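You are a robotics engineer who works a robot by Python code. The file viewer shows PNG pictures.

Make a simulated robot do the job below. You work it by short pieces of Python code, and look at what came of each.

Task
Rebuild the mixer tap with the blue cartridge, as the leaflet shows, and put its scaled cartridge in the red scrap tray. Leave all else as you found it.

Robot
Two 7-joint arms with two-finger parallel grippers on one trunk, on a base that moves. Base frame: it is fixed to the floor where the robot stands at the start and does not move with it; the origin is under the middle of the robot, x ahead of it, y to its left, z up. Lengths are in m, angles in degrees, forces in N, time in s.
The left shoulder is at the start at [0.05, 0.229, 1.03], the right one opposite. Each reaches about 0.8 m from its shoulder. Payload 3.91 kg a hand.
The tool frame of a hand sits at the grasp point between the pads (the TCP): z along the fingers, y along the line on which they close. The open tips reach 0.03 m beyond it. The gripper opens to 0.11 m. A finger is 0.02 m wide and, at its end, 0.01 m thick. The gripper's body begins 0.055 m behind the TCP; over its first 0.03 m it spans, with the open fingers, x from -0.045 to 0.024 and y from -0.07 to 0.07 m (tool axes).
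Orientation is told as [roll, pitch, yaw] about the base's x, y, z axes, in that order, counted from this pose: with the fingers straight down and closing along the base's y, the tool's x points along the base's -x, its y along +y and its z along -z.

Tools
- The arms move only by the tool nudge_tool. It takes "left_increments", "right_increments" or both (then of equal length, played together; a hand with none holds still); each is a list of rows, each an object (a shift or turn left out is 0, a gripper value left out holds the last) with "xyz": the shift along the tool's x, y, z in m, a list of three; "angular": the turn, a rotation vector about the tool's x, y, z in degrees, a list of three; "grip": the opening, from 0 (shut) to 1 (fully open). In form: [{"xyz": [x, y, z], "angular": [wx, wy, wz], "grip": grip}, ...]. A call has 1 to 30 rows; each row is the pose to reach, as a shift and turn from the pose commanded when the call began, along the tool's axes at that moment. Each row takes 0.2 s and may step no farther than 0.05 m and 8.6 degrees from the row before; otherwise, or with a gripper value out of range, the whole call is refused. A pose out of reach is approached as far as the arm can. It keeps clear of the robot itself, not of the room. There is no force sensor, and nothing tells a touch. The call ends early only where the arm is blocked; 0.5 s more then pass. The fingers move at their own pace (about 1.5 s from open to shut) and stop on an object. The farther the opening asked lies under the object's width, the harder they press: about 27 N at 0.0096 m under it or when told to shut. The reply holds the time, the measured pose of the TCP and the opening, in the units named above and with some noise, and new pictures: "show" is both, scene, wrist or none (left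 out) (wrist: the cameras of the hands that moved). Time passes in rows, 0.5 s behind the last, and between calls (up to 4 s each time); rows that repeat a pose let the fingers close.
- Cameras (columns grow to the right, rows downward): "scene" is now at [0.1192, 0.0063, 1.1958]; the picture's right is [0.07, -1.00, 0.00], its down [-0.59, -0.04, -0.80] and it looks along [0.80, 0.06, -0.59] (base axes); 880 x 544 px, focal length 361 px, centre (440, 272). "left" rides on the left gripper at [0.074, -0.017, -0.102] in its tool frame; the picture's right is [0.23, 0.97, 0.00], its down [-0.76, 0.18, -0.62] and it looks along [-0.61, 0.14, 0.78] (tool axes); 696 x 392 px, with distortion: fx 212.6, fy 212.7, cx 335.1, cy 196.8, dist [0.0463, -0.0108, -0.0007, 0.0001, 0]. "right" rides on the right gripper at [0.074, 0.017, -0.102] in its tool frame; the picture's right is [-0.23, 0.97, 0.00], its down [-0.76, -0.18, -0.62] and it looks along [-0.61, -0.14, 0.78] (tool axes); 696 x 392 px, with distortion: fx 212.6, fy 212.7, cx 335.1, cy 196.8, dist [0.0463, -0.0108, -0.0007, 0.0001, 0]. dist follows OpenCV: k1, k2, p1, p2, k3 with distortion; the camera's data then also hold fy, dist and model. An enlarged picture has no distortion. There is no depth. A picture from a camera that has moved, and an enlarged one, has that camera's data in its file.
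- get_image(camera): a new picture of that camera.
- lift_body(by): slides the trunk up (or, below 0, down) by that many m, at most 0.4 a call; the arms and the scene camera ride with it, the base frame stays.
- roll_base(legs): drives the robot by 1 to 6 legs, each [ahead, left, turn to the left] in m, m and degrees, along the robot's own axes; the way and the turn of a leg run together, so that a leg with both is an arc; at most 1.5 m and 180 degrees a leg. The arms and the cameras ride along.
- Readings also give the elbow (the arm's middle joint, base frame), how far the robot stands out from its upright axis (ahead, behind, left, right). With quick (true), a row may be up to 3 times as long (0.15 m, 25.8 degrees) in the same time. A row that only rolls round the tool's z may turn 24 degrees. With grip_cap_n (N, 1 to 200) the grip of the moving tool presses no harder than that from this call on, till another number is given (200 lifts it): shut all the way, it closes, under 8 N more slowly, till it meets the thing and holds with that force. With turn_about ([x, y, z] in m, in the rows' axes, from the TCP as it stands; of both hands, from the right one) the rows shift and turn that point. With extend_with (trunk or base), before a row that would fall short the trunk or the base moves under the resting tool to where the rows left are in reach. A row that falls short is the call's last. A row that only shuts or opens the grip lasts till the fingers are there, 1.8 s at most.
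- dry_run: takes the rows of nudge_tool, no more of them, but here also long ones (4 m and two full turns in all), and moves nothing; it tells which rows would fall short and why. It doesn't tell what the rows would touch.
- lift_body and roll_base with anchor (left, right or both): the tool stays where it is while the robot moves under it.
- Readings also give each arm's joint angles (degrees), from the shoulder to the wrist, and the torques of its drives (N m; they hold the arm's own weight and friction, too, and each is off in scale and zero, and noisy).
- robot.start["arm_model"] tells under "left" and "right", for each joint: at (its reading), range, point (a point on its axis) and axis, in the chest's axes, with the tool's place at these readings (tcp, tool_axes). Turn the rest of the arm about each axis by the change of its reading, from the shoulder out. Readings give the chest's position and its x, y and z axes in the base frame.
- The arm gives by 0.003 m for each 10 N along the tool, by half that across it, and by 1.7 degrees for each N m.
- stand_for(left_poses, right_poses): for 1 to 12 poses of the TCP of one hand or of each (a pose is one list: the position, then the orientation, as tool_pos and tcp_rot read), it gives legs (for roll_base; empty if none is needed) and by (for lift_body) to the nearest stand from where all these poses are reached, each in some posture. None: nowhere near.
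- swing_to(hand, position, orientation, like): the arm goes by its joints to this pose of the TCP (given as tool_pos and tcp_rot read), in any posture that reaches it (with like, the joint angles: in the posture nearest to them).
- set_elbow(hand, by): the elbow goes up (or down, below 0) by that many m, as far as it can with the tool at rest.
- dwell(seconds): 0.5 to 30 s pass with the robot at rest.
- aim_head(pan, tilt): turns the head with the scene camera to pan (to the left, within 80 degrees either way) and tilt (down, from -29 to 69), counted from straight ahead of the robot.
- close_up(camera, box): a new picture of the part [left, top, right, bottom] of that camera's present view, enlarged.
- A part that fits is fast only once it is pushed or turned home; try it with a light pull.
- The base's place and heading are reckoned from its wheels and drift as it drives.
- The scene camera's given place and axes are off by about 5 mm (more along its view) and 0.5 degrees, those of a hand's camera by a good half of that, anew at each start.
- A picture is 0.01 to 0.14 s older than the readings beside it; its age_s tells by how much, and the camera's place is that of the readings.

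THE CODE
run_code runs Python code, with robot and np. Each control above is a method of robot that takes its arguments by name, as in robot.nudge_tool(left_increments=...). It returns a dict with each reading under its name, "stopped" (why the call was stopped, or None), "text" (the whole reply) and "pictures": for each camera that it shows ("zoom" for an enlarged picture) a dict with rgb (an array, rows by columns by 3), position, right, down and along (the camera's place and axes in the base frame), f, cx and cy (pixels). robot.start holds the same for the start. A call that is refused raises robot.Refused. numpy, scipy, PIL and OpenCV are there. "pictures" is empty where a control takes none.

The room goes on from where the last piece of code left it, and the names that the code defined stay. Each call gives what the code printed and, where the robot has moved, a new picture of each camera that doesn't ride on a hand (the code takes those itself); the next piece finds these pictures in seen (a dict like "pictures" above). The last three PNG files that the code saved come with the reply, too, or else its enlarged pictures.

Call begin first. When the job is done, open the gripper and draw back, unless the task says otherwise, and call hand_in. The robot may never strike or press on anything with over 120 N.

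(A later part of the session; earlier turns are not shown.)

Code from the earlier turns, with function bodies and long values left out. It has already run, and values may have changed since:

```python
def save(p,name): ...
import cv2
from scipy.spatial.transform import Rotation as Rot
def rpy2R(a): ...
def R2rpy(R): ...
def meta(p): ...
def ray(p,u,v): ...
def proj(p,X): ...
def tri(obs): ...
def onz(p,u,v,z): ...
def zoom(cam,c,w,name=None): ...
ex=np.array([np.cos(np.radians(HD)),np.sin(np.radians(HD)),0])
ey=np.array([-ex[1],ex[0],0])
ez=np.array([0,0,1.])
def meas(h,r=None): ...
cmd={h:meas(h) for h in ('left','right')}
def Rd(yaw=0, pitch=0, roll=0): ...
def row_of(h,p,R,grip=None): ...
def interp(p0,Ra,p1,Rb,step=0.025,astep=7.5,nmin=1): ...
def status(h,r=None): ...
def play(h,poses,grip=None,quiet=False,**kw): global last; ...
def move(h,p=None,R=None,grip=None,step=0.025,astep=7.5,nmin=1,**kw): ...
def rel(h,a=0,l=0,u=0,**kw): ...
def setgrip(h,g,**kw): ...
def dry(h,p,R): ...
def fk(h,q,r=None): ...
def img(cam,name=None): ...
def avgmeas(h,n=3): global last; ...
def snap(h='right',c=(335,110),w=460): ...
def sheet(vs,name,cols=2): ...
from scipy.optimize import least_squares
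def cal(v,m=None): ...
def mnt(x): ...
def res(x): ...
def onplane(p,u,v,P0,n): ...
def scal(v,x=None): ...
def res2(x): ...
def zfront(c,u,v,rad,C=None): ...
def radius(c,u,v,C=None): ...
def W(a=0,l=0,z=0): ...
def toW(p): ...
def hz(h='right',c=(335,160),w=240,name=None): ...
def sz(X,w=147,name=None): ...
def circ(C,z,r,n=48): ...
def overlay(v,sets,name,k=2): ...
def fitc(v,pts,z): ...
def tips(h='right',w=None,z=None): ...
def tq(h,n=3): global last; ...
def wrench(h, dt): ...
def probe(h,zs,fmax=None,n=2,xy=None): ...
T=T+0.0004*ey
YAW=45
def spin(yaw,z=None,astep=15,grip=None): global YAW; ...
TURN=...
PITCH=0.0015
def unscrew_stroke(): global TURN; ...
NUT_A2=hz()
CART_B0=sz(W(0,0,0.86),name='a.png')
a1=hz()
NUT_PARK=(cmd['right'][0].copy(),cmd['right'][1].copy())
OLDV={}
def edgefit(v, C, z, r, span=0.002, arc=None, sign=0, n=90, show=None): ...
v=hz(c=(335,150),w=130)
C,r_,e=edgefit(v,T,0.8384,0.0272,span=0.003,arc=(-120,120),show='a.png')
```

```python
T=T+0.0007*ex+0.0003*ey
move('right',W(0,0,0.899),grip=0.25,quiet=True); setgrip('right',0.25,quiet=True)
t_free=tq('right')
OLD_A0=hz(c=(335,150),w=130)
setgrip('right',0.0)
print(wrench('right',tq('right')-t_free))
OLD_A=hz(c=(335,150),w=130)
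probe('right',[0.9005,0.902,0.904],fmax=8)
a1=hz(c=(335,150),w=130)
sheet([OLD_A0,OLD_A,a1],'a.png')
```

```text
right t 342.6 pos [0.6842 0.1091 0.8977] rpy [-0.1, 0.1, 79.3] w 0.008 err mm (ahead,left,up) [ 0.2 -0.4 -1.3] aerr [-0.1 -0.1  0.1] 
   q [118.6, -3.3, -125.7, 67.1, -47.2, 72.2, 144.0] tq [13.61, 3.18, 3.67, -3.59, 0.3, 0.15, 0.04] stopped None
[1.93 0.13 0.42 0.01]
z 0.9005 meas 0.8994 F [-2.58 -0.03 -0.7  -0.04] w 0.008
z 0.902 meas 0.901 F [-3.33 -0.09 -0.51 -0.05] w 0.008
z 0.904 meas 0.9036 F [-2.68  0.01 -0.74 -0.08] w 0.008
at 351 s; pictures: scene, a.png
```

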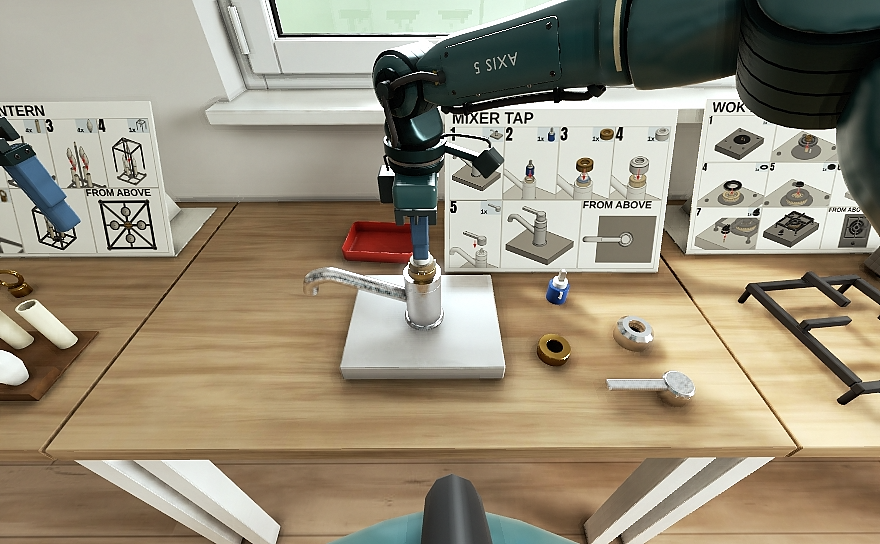

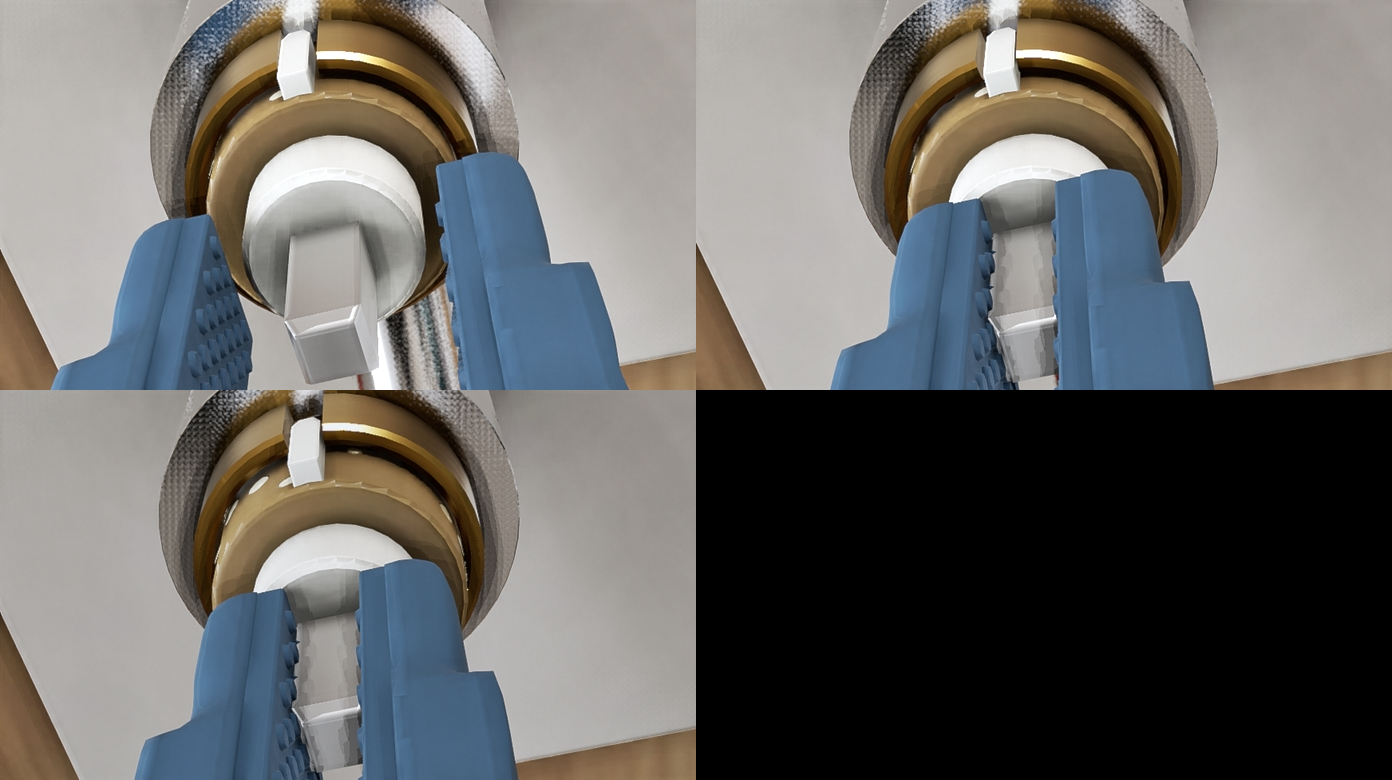

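```python
OLD_REF={}
for z in (0.912,0.922,0.932,0.945):
    move('right',W(0,0,z),step=0.003,quiet=True); OLD_REF[z]=hz(c=(335,130),w=150)
status('right')
sheet(list(OLD_REF.values()),'a.png'); b1=sz(W(0,0,0.87),name='b.png'); OLD_B=b1
```

```text
right t 354.9 pos [0.6829 0.1093 0.9444] rpy [0.0, 0.2, 79.3] w 0.008 err mm (ahead,left,up) [-1.1 -0.4 -0.6] aerr [-0.2  0.   0. ] 
   q [121.9, -3.1, -123.3, 64.2, -45.3, 77.9, 142.5] tq [13.44, 3.77, 3.72, -4.83, 0.13, 0.09, 0.02] stopped None
at 355 s; pictures: scene, a.png, b.png
```

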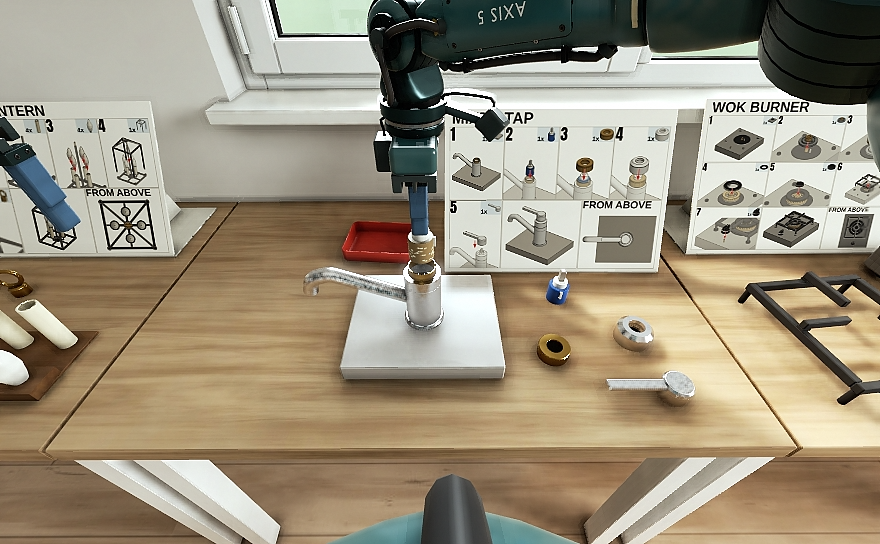

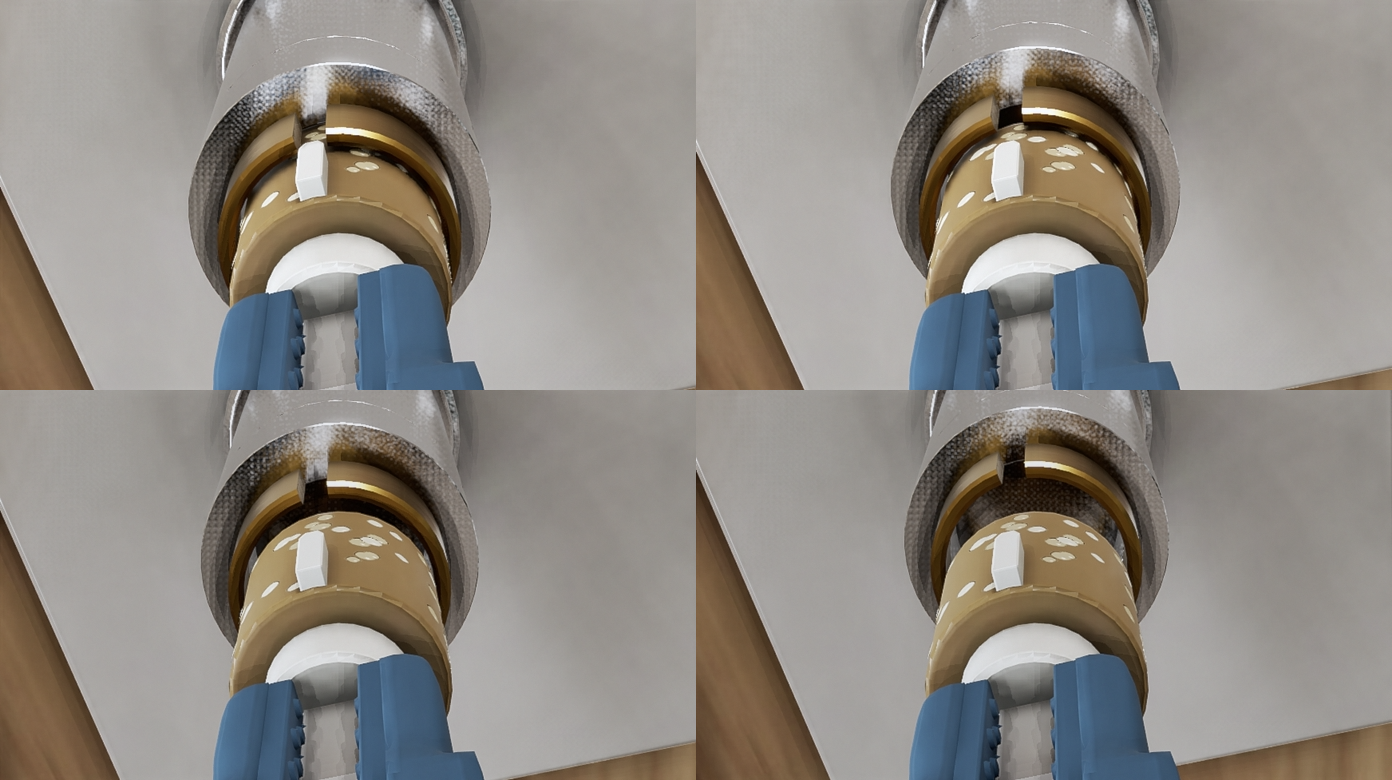

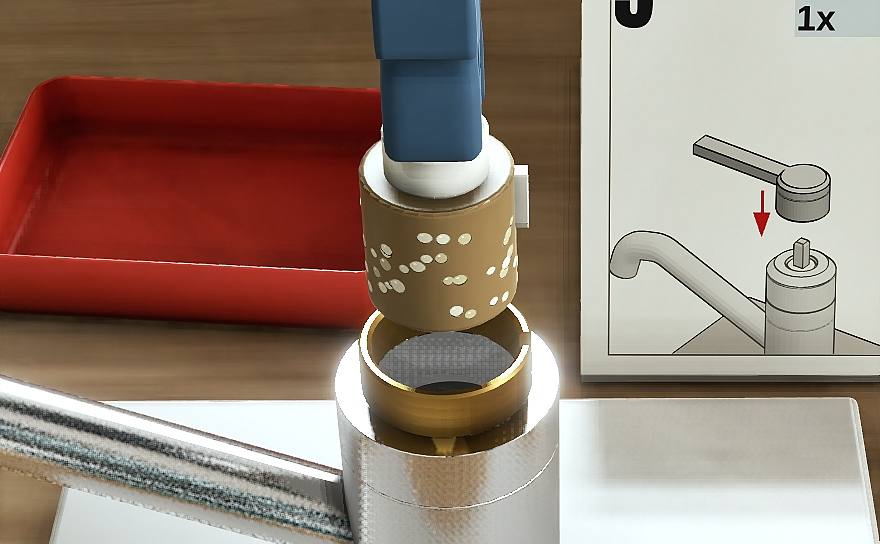

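```python
move('right',W(0,0,0.965),quiet=True)
spin(0,astep=8)
move('right',W(-0.115,0.06,0.965),step=0.025,quiet=True)
dry('right',W(-0.115,0.175,0.79),Rd(0))
move('right',W(-0.115,0.175,0.93),step=0.025)
move('right',W(-0.115,0.175,0.82),step=0.02,quiet=True)
move('right',W(-0.115,0.175,0.797),step=0.005)
probe('right',np.arange(0.793,0.778,-0.0015),fmax=2.6)
a1=hz(name='a.png'); b1=sz(W(-0.115,0.175,0.76),name='b.png')
```

```text
every row is in reach
right t 367.1 pos [0.6029 0.2986 0.9313] rpy [0.1, 0.0, -10.9] w 0.008 err mm (ahead,left,up) [ 0.  -4.3  1.3] aerr [ 0.1 -0.  -0.1] 
   q [106.5, -23.3, -92.0, 55.2, -72.7, 91.4, -101.3] tq [11.74, 4.14, 5.25, -1.74, 0.05, -0.12, 0.06] stopped None
right t 370.7 pos [0.603  0.2997 0.7976] rpy [0.1, 0.0, -10.9] w 0.008 err mm (ahead,left,up) [-0.1 -3.2  0.6] aerr [ 0.1 -0.  -0.1] 
   q [88.8, -23.2, -98.2, 57.5, -86.8, 82.7, -99.1] tq [11.0, -0.21, 5.12, -0.45, -0.03, -0.18, 0.12] stopped None
z 0.793 meas 0.7919 F [ 0.15 -0.29 -0.22  0.  ] w 0.008
z 0.7915 meas 0.7914 F [ 0.52 -0.62  0.11 -0.  ] w 0.008
z 0.79 meas 0.7902 F [ 0.47 -0.55  0.12  0.01] w 0.008
z 0.7885 meas 0.7885 F [ 1.2  -0.78  0.51 -0.01] w 0.008
z 0.787 meas 0.7869 F [ 1.68 -0.88 -0.33 -0.03] w 0.008
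z 0.7855 meas 0.7865 F [ 1.83 -0.88  2.2   0.03] w 0.008
z 0.784 meas 0.7865 F [ 1.67 -0.94  2.95 -0.01] w 0.008
at 383 s; pictures: scene, a.png, b.png
```

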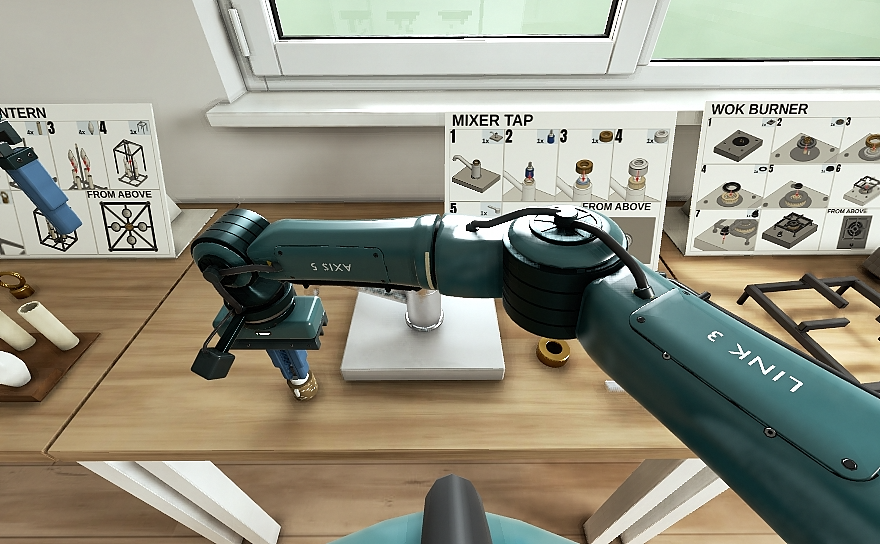

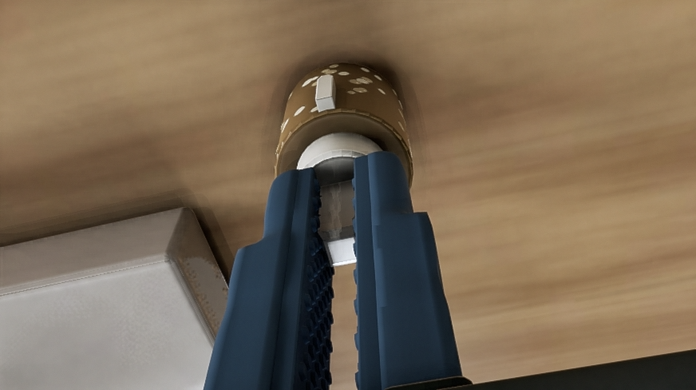

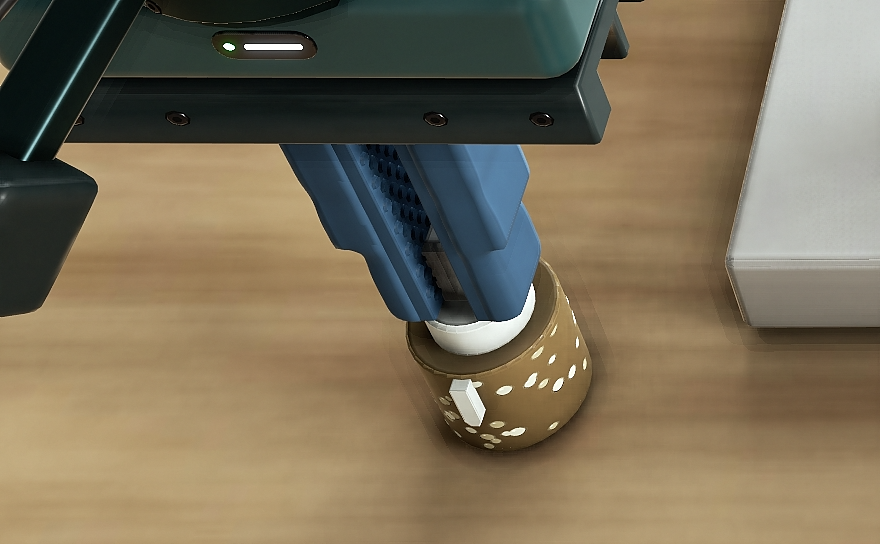

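```python
move('right',W(-0.115,0.175,0.7863),quiet=True)
setgrip('right',0.15,quiet=True); setgrip('right',0.35)
OLD_PARK=W(-0.115,0.172,0.7865)
move('right',W(-0.115,0.175,0.84),step=0.012,quiet=True)
move('right',W(-0.115,0.12,0.95),quiet=True)
move('right',W(-0.05,-0.10,0.95),step=0.03,quiet=True)
B=np.array([0.7077,-0.1371,0]); print(toW(B)); bw=toW(B)
move('right',W(bw[0],bw[1],0.92),step=0.03,quiet=True)
move('right',W(bw[0],bw[1],0.83),step=0.02)
BV0=hz(c=(335,120),w=130,name='a.png'); b1=sz(W(bw[0],bw[1],0.77),name='b.png')
```

```text
right t 384.8 pos [0.6031 0.3012 0.7877] rpy [0.1, 0.0, -10.9] w 0.0378 err mm (ahead,left,up) [-0.3 -1.8  1.4] aerr [ 0.1 -0.  -0.1] 
   q [85.2, -23.2, -96.1, 56.9, -91.4, 83.9, -99.4] tq [11.6, -0.84, 5.03, -0.04, 0.11, -0.05, -0.03] stopped None
[ 0.0692 -0.2379  0.    ]
right t 393.0 pos [ 0.7064 -0.1399  0.8305] rpy [0.0, -0.1, -10.9] w 0.0378 err mm (ahead,left,up) [-0.7 -2.9  0.5] aerr [-0.  -0.1 -0.1] 
   q [86.7, 31.0, -86.5, 67.7, -93.4, 90.6, -143.3] tq [13.99, 0.85, 5.67, 0.34, 0.12, -0.11, 0.04] stopped None
at 393 s; pictures: scene, a.png, b.png
```

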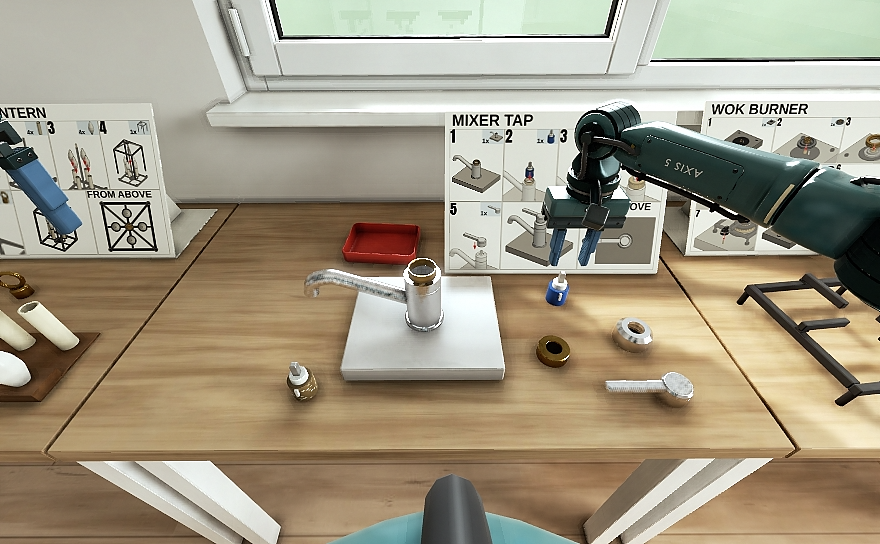

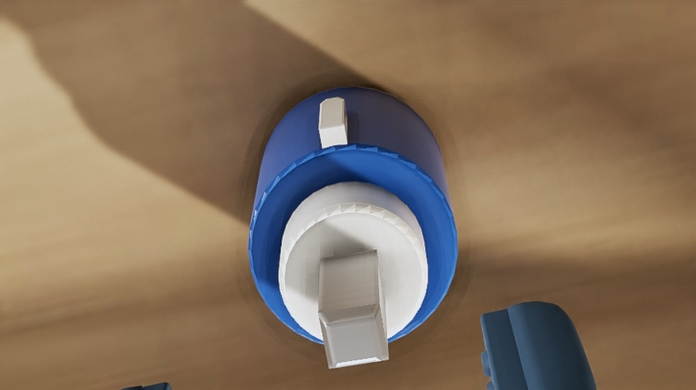

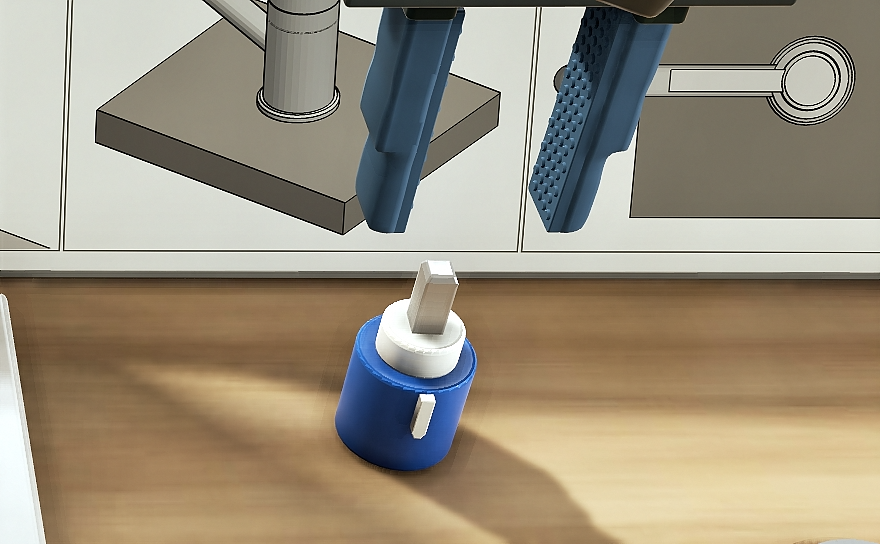

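```python
def resync(h,n=8,amp=0.006):
    p0,Ra=cmd[h]; es=[];rs=[]
    for i in range(n):
        d=amp*np.array([np.cos(i*2*np.pi/n),np.sin(i*2*np.pi/n),1+(-1)**i])
        move(h,p0+d,Ra,quiet=True); p,R=meas(h); es.append(p-cmd[h][0]); rs.append(Rot.from_matrix(R@Ra.T).as_rotvec(degrees=True))
    e=np.mean(es,0); rv=np.mean(rs,0); print('offset mm',np.array([e@ex,e@ey,e[2]])*1e3,'sd',np.std(es,0)*1e3,'rot',rv)
    return e,rv
e,rv=resync('right',12)
```

```text
offset mm [ 0.051  -2.5408  0.9167] sd [0.7205 0.6988 0.9173] rot [-0.0187 -0.0982 -0.1083]
at 400 s; pictures: scene
```

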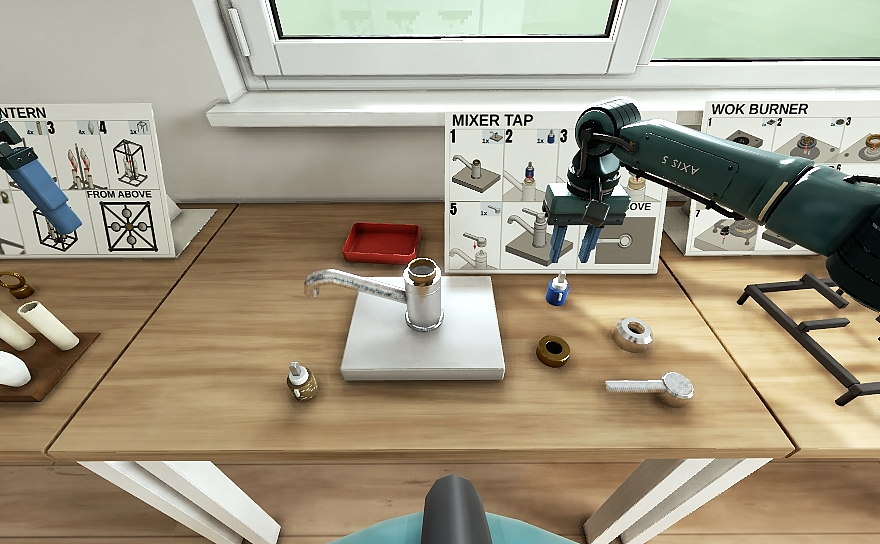

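```python
sh=-0.0002*ex-0.0026*ey+0.0015*ez
cmd['right']=(cmd['right'][0]+sh,cmd['right'][1])
OLD_PARK=W(-0.115,0.175,0.7865)+sh
BV0['position']=BV0['position']+sh
# stem foot corners on the collar: blue, then the old one as a check
def stemyaw(v,p1,p2,z):
    A=onplane(v,*p1,np.array([0,0,z]),ez);Bq=onplane(v,*p2,np.array([0,0,z]),ez); d=Bq-A
    n=np.array([d[1],-d[0],0]); n/=np.linalg.norm(n)
    if n@(A-v['position'])<0: n=-n
    C=(A+Bq)/2+n*0.0045
    print('len',round(np.linalg.norm(d),4),'yaw',round(np.degrees(np.arctan2(n@ey,n@ex)),1),'centre',toW(C)); return C
stemyaw(BV0,(321,258),(377,249),0.7557)
stemyaw(OLDV[0],(301,228),(366,214),0.8668)
C,r_,e=edgefit(BV0,B,0.7435,0.0175,span=0.002,arc=(-110,110)); print(toW(C),r_,e)
L_=onplane(BV0,335,140,np.array([0,0,0.742]),ez); d=C-L_; print(toW(L_),np.degrees(np.arctan2(d@ey,d@ex)))
```

```text
len 0.0089 yaw -3.8 centre [ 0.0709 -0.2387  0.7557]
len 0.0086 yaw 0.3 centre [0.0003 0.0002 0.8668]
[ 0.0709 -0.2385  0.7435] 0.0172 0.00012
[ 0.0531 -0.2376  0.742 ] -3.095611513012326
at 400 s; pictures: none, as the robot has not moved
```

```python
move('right',W(0.0709,-0.2386,0.815),Rd(-3.6),grip=0.25,step=0.01,quiet=True)
move('right',W(0.0709,-0.2386,0.788),step=0.006)
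a0=hz(c=(335,150),w=130)
sheet([OLD_A0,a0],'a.png')
stemyaw(OLD_A0,(291,235),(359,221),0.8668)
```

```text
right t 402.0 pos [ 0.7093 -0.1381  0.7859] rpy [-0.1, 0.1, -14.2] w 0.0269 err mm (ahead,left,up) [ 0.1  0.1 -2.1] aerr [-0.1  0.1  0.2] 
   q [82.4, 30.0, -87.4, 65.8, -95.5, 86.3, -140.6] tq [14.4, 0.85, 5.59, 0.72, 0.08, -0.09, 0.06] stopped None
len 0.0089 yaw 89.7 centre [0.0007 0.0012 0.8668]
at 402 s; pictures: scene, a.png
```

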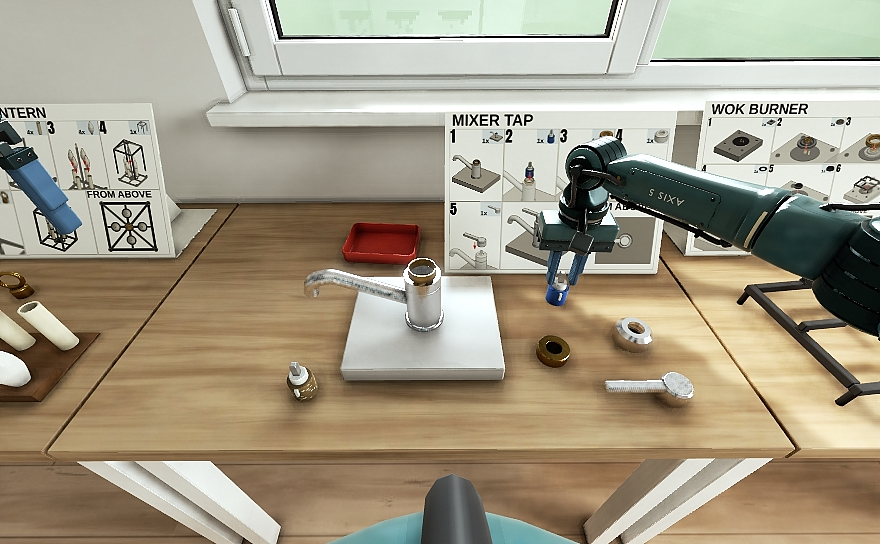

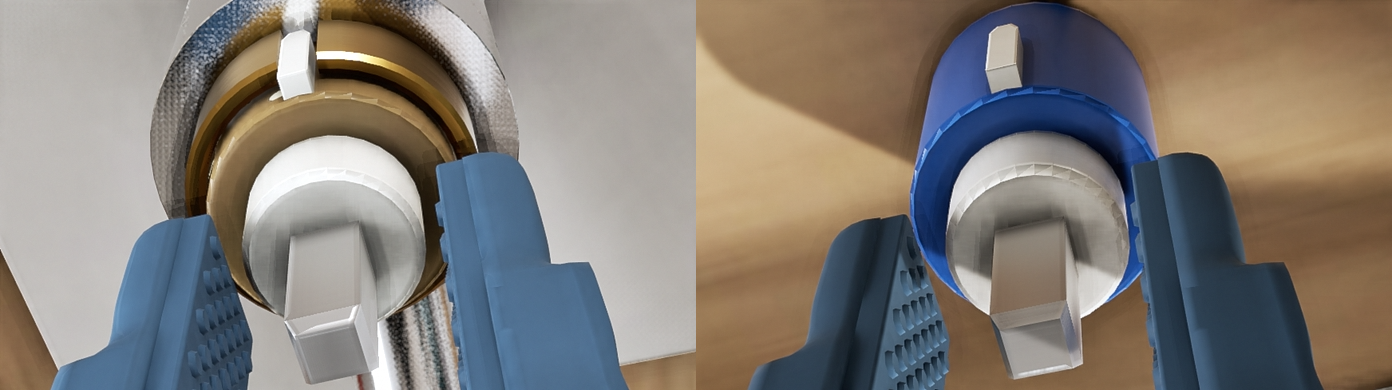

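```python
setgrip('right',0.0)
move('right',W(0.0709,-0.2386,0.81),step=0.006,quiet=True)
move('right',W(0.03,-0.2386,0.90),Rd(0),step=0.02,quiet=True); YAW=0
move('right',W(0,-0.2,0.97),step=0.02,quiet=True)
move('right',W(0,0,0.97),step=0.025,quiet=True)
spin(-270,astep=8)
move('right',W(0,0,0.945),step=0.005)
robot.dwell(seconds=1)
a0=hz(c=(335,130),w=150); b1=sz(W(0,0,0.87))
sheet([OLD_REF[0.945],a0],'a.png'); sheet([OLD_B,b1],'b.png')
for v in (OLD_REF[0.945],a0):
    C,r_,e=edgefit(v,T,0.8384,0.0272,span=0.003,arc=(-100,100)); print('body',toW(C),r_,e)
    C,r_,e=edgefit(v,T,0.8545+0.046,0.0174,span=0.0015,arc=(-100,100)); print('cart',toW(C),r_,e)
```

```text
right t 402.8 pos [ 0.7093 -0.138   0.786 ] rpy [-0.1, 0.1, -14.2] w 0.008 err mm (ahead,left,up) [ 0.1  0.2 -2. ] aerr [-0.1  0.1  0.2] 
   q [82.4, 30.0, -87.4, 65.9, -95.6, 86.3, -140.6] tq [14.08, 0.95, 5.7, 0.44, 0.19, 0.0, 0.04] stopped None
right t 417.9 pos [0.685  0.1081 0.9429] rpy [-0.2, -0.1, 79.3] w 0.008 err mm (ahead,left,up) [ 1.2 -1.2 -2.1] aerr [ 0.1 -0.2  0. ] 
   q [109.5, 2.1, -101.8, 64.4, -67.9, 88.8, 150.0] tq [13.66, 2.51, 5.46, -2.53, 0.07, -0.11, 0.05] stopped None
body [0.0006 0.0009 0.8384] 0.0273 9e-05
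cart [-0.0002  0.0015  0.9005] 0.01736 0.00029
body [-0.0009  0.001   0.8384] 0.02746 8e-05
cart [0.0002 0.0018 0.9005] 0.0176 0.00015
at 419 s; pictures: scene, a.png, b.png
```

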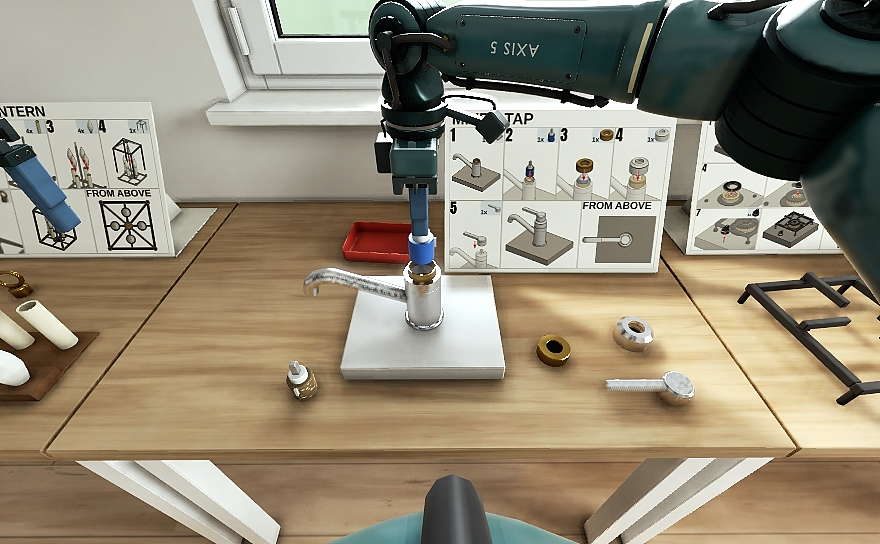

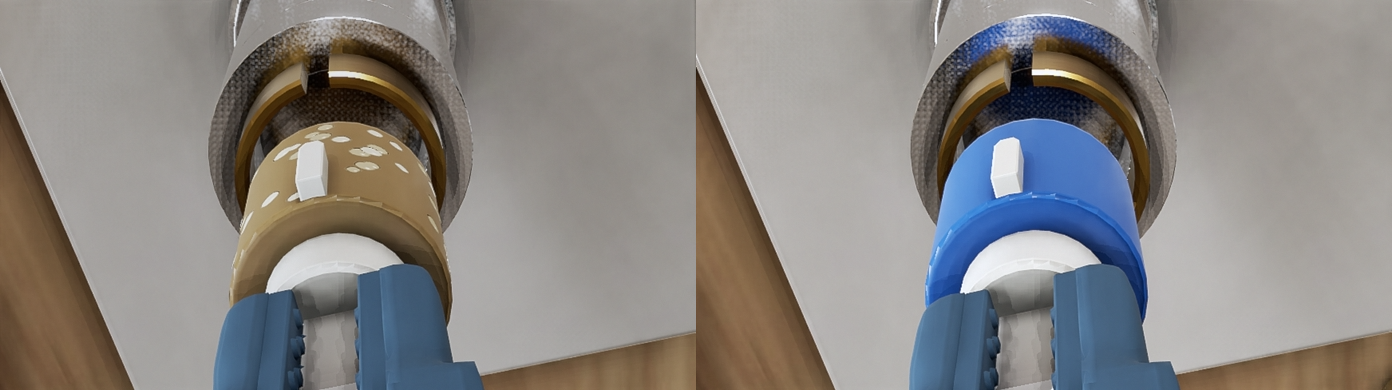

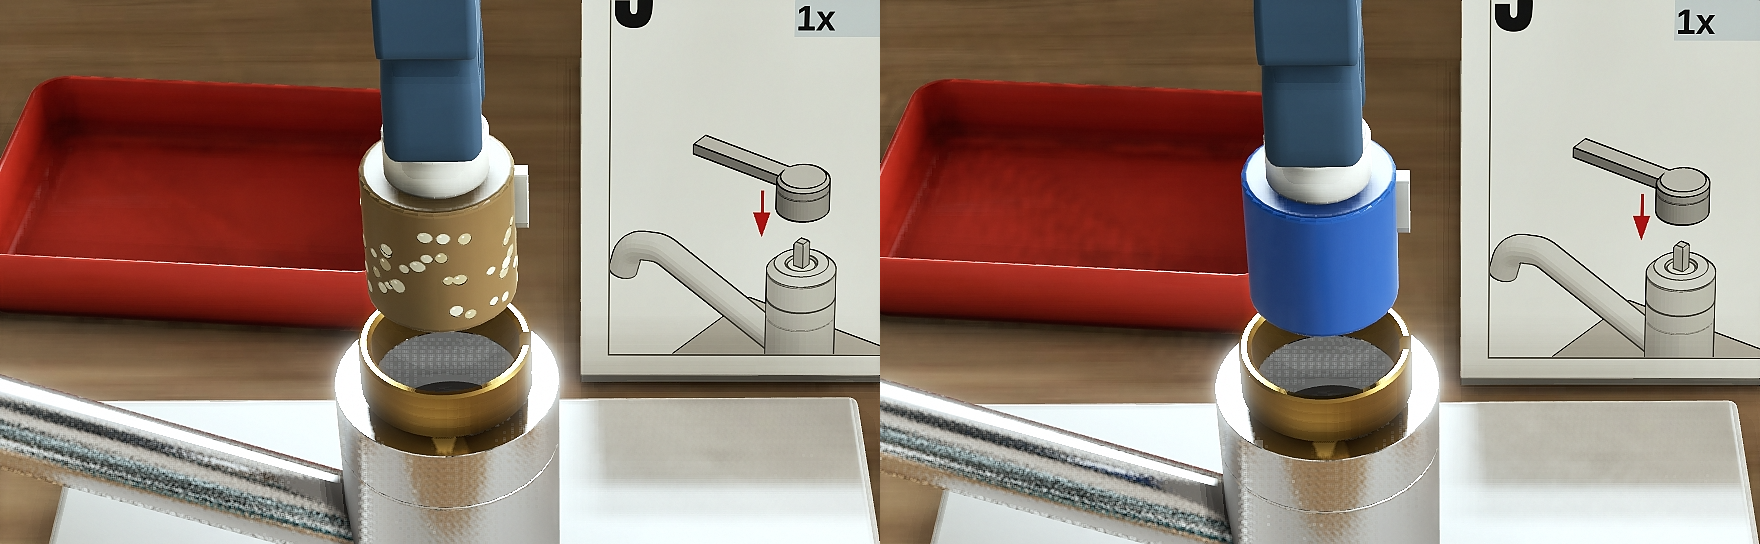

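```python
T=T-0.001*ex-0.0002*ey
move('right',W(0,0,0.9335),step=0.003)
a0=hz(c=(335,130),w=150)
C,r_,e=edgefit(a0,T,0.8384,0.0272,span=0.003,arc=(-100,100)); print('body',toW(C),r_,e)
F=probe('right',[0.931,0.929,0.927,0.925,0.922],fmax=3)
a1=hz(c=(335,130),w=150)
C,r_,e=edgefit(a1,T,0.8384,0.0272,span=0.003,arc=(-100,100)); print('body',toW(C),r_,e)
sheet([OLD_REF[0.932],a0,OLD_REF[0.922],a1],'a.png')
```

```text
right t 420.2 pos [0.6832 0.1093 0.9315] rpy [-0.2, -0.1, 79.4] w 0.008 err mm (ahead,left,up) [ 0.2 -0.1 -2. ] aerr [ 0.1 -0.2  0.1] 
   q [108.7, 2.4, -102.3, 65.6, -68.4, 87.6, 150.7] tq [13.46, 2.31, 5.34, -2.46, 0.13, -0.08, 0.0] stopped None
body [0.0004 0.0005 0.8384] 0.02735 7e-05
z 0.931 meas 0.9303 F [-0.2  -0.03 -0.42  0.04] w 0.008
z 0.929 meas 0.928 F [ 0.22  0.13 -0.53  0.  ] w 0.008
z 0.927 meas 0.9267 F [0.45 0.52 0.9  0.05] w 0.008
z 0.925 meas 0.9239 F [ 0.4   0.22 -0.5  -0.  ] w 0.008
z 0.922 meas 0.9212 F [ 0.63  3.25  0.18 -0.01] w 0.008
body [0.0001 0.0009 0.8384] 0.0273 8e-05
at 429 s; pictures: scene, a.png
```

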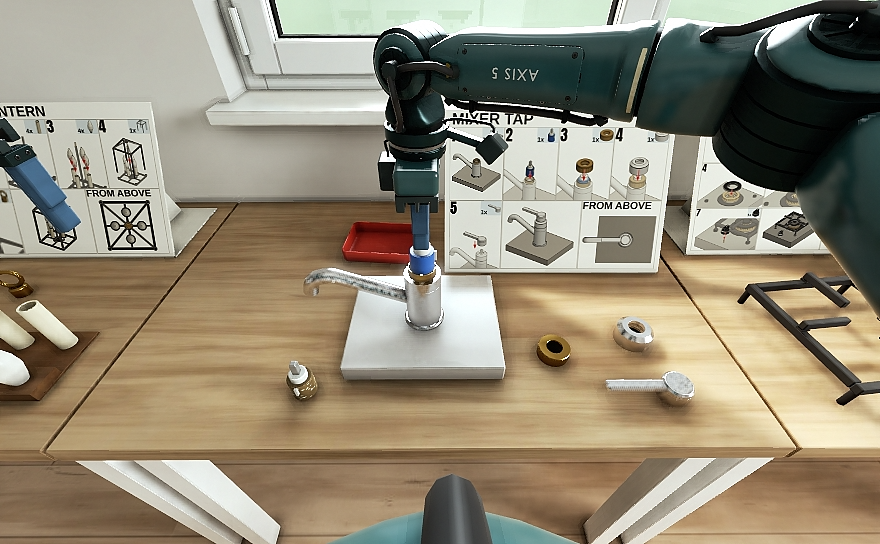

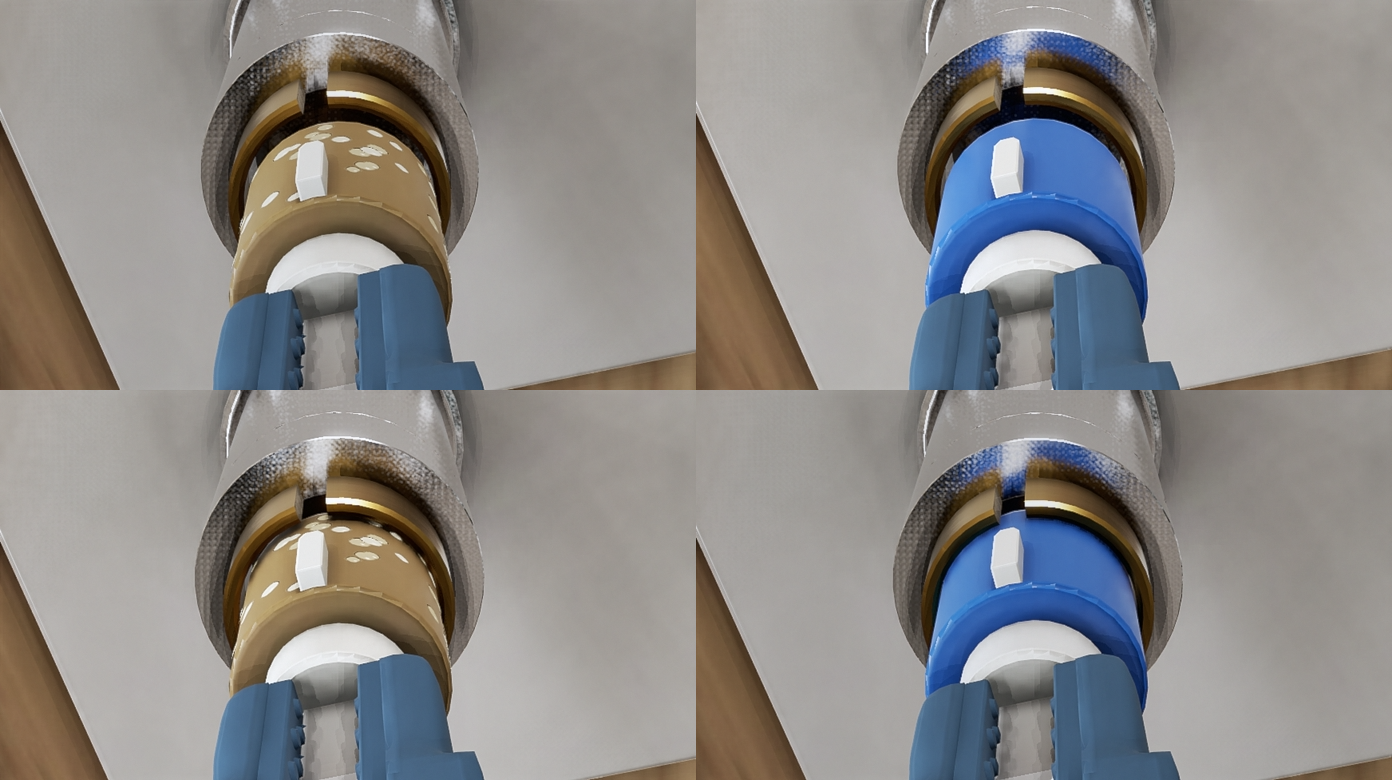

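```python
T=T+0.0004*ey
move('right',W(0,0,0.920),quiet=True)
F=probe('right',[0.916,0.912,0.909,0.906,0.903,0.901,0.8995,0.898,0.8965,0.895],fmax=6)
a1=hz(c=(335,150),w=130)
sheet([OLD_A,a1],'a.png'); b1=sz(W(0,0,0.86),name='b.png')
```

```text
z 0.916 meas 0.9153 F [-0.41 -0.34 -0.24 -0.02] w 0.008
z 0.912 meas 0.9112 F [-0.04 -0.24 -0.21  0.02] w 0.008
z 0.909 meas 0.9076 F [-0.12 -0.86  0.22 -0.  ] w 0.008
z 0.906 meas 0.9052 F [ 0.07 -0.76 -0.15  0.  ] w 0.008
z 0.903 meas 0.9023 F [-0.19 -0.65  0.02 -0.  ] w 0.008
z 0.901 meas 0.8996 F [ 0.84  2.01 -0.16  0.01] w 0.008
z 0.8995 meas 0.897 F [ 0.42 -0.68  1.93 -0.04] w 0.008
z 0.898 meas 0.897 F [ 0.15 -0.91  3.97 -0.02] w 0.008
z 0.8965 meas 0.897 F [ 0.38 -0.96  6.53 -0.  ] w 0.008
at 446 s; pictures: scene, a.png, b.png
```

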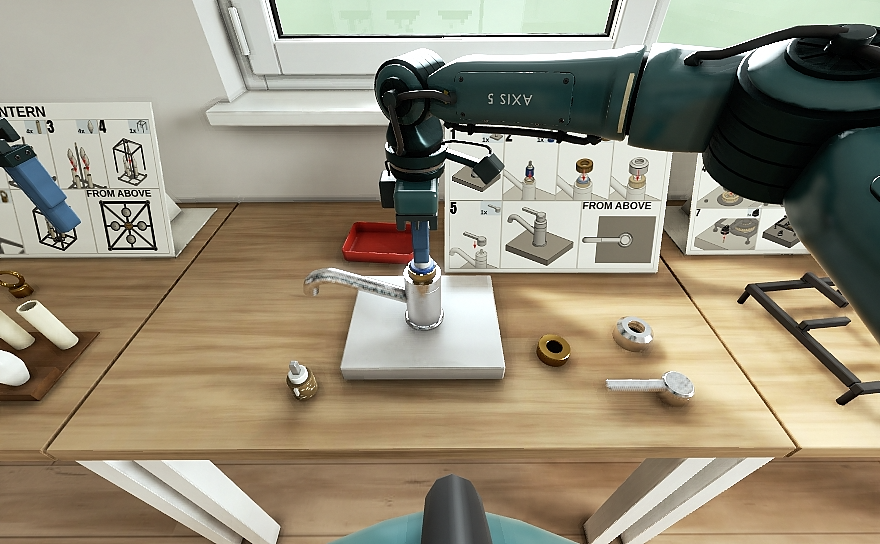

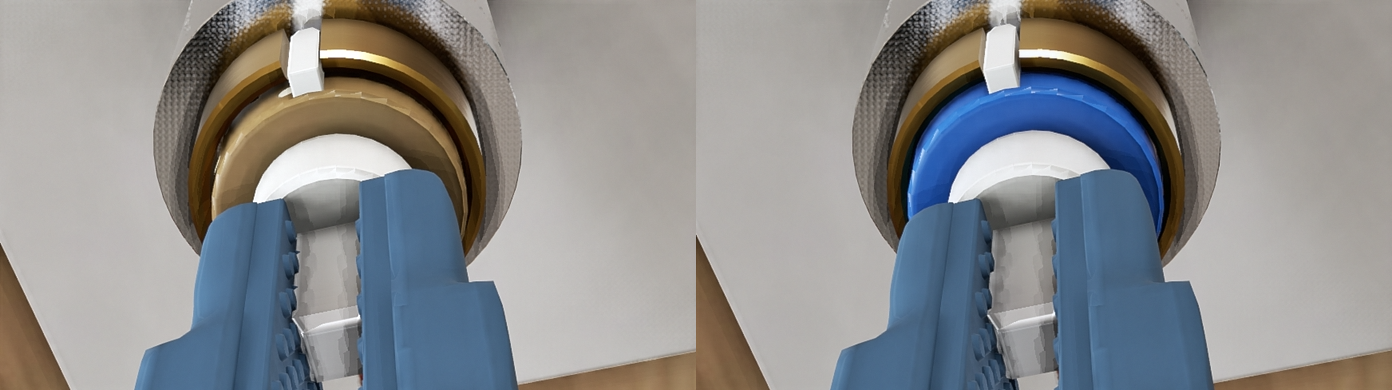

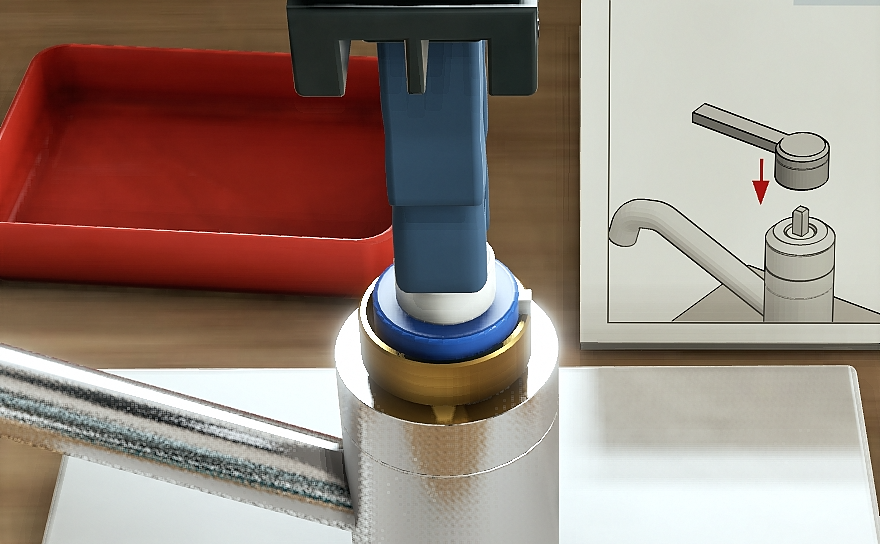

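```python
move('right',W(0,0,0.8993),quiet=True)
setgrip('right',0.14,quiet=True); setgrip('right',0.65,quiet=True)
move('right',W(0,0,0.90),quiet=True)
a1=hz(c=(335,150),w=130)
move('right',W(0,0,0.95),step=0.012,quiet=True)
spin(0,astep=8)
b1=sz(W(0,0,0.86))
sheet([OLDV[-270],a1],'a.png'); sheet([CART_B0,b1],'b.png')
p=NUT_PARK[0]
move('right',[p[0],p[1],0.95],step=0.03,quiet=True)
move('right',[p[0],p[1],0.78],step=0.025,quiet=True)
move('right',[p[0],p[1],0.7403],step=0.008)
a2=hz(); sheet([NUT_A2,a2],'c.png')
for v,z in ((NUT_A2,0.95-0.0125),(a2,0.7399-0.0125)):
    C,r_,e=edgefit(v,v['tp'],z,0.0125,span=0.0015,arc=(-110,110)); print('hole',toW(C)-toW(v['tp']),r_,e)
```

```text
right t 463.0 pos [ 0.5968 -0.0841  0.7401] rpy [0.0, -0.1, -11.0] w 0.071 err mm (ahead,left,up) [ 1.1 -1.2 -0.2] aerr [-0.  -0.1 -0.2] 
   q [79.7, 41.2, -94.7, 99.4, -99.8, 79.9, -120.5] tq [10.02, 0.75, 5.73, 0.4, -0.02, -0.29, -0.03] stopped None
hole [ 0.0008  0.0002 -0.0125] 0.01279 0.0001
hole [-0.0004  0.0011 -0.0129] 0.01266 4e-05
at 463 s; pictures: scene, a.png, b.png, c.png
```

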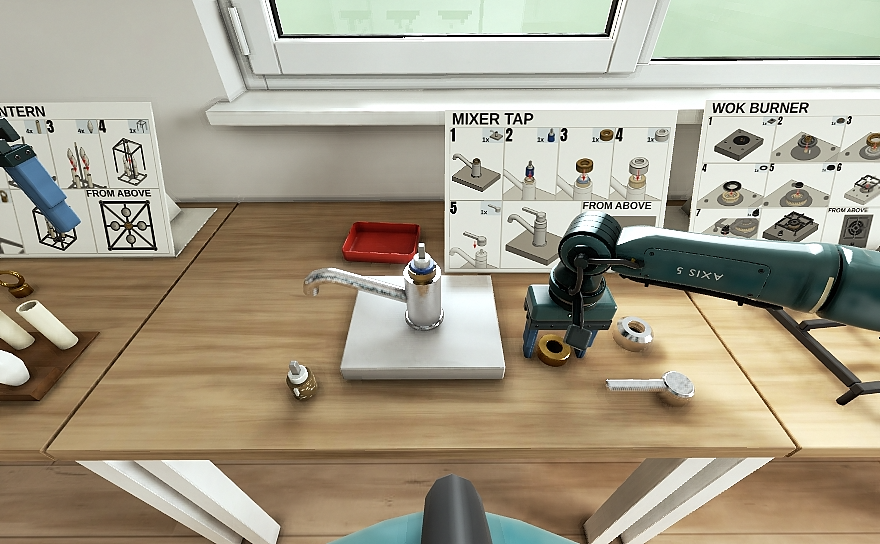

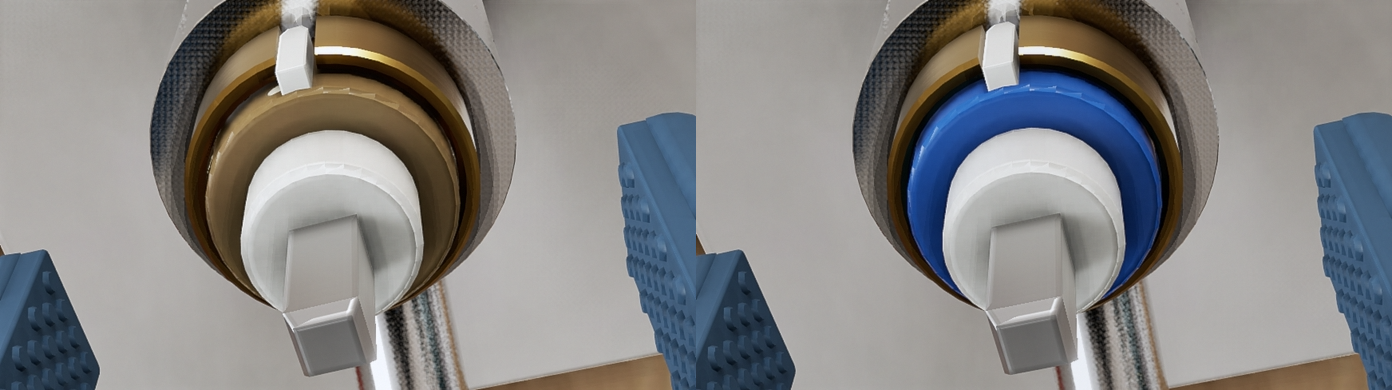

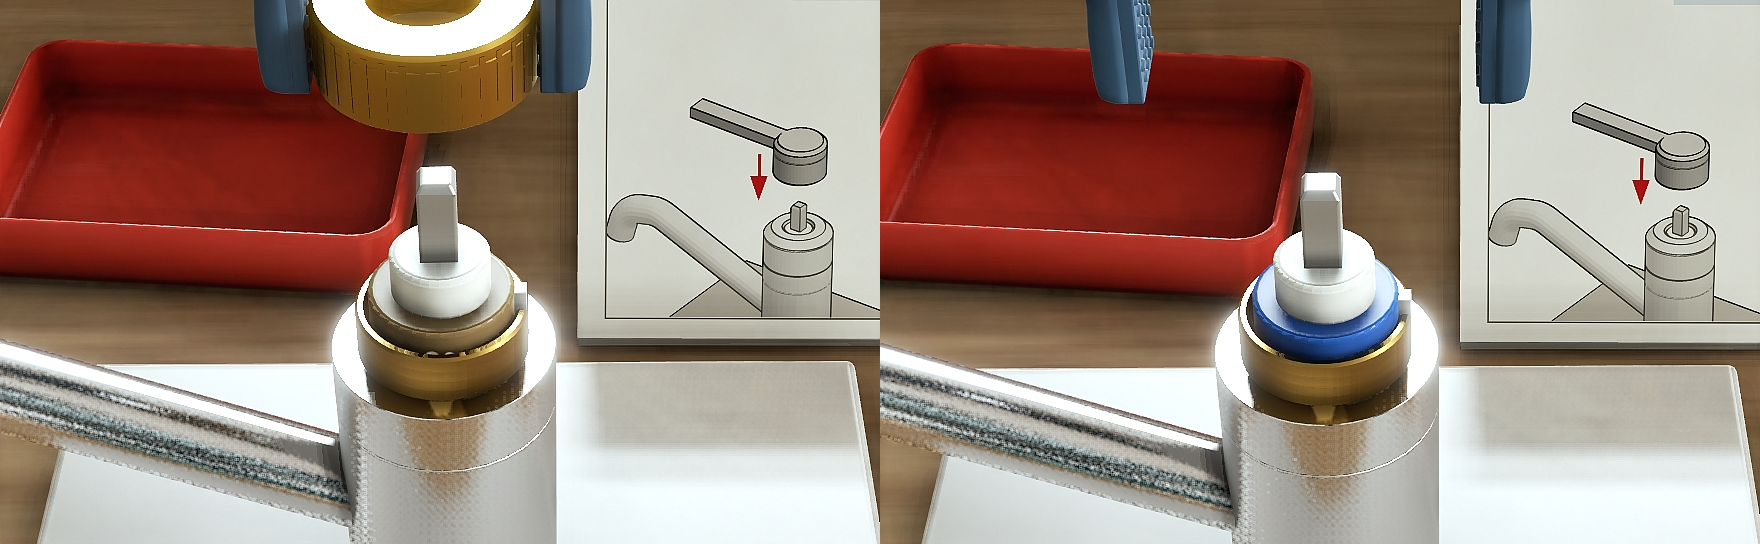

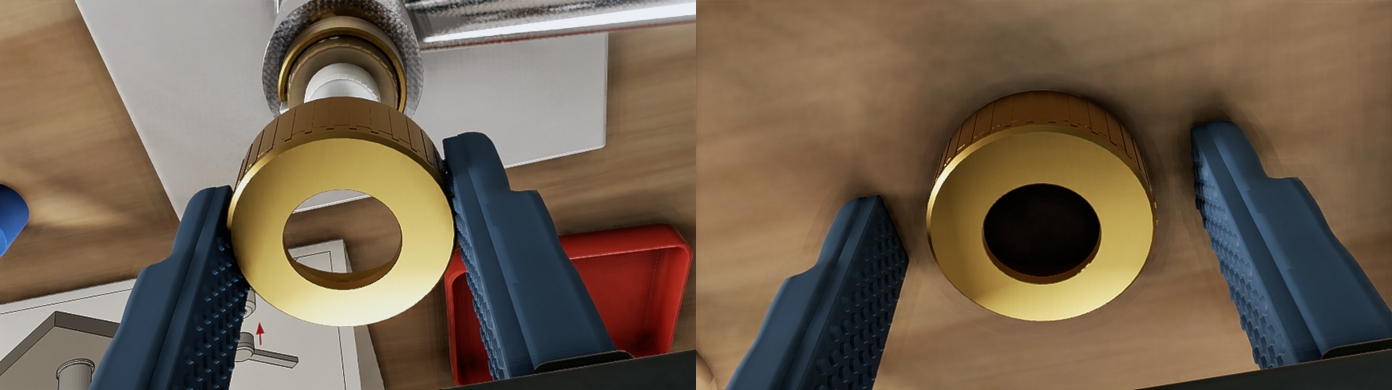

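```python
rel('right',a=-0.001,l=0.0008,quiet=True)
setgrip('right',0.0)
p=cmd['right'][0]
move('right',[p[0],p[1],0.77],step=0.008,quiet=True)
move('right',[p[0],p[1],0.95],step=0.025,quiet=True)
move('right',W(0,0,0.95),step=0.025,quiet=True)
move('right',W(0,0,0.93),step=0.005)
def align(v,zh,rh,arc=(-110,110)):
    Cb,r_,e=edgefit(v,T,0.8384,0.0272,span=0.003,arc=(-95,95)); print('body',toW(Cb),r_,e)
    C,r_,e=edgefit(v,v['tp'],v['tp'][2]-zh,rh,span=0.0015,arc=arc); print('held',toW(C),r_,e)
    return Cb-C
a2=hz(c=(335,140),w=170,name='a.png'); align(a2,0.0129,0.0127)
b1=sz(W(0,0,0.88),name='b.png')
```

```text
right t 464.6 pos [ 0.5969 -0.0815  0.7401] rpy [0.0, -0.2, -10.9] w 0.0483 err mm (ahead,left,up) [ 1.7  0.6 -0.2] aerr [-0.  -0.2 -0.1] 
   q [79.6, 41.2, -94.7, 99.6, -99.9, 79.9, -120.2] tq [10.43, 1.3, 5.17, 0.65, 0.22, 0.01, 0.01] stopped None
right t 471.2 pos [0.6838 0.1088 0.9292] rpy [0.1, 0.1, -10.9] w 0.0483 err mm (ahead,left,up) [ 0.9 -0.9 -0.8] aerr [ 0.1  0.1 -0.2] 
   q [98.8, 3.0, -86.4, 65.1, -83.5, 97.3, -117.0] tq [13.6, 1.5, 5.43, -0.38, 0.05, -0.03, 0.03] stopped None
body [ 0.0002 -0.0001  0.8384] 0.02707 0.00014
held [0.0004 0.0003 0.9171] 0.01271 6e-05
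at 471 s; pictures: scene, a.png, b.png
```

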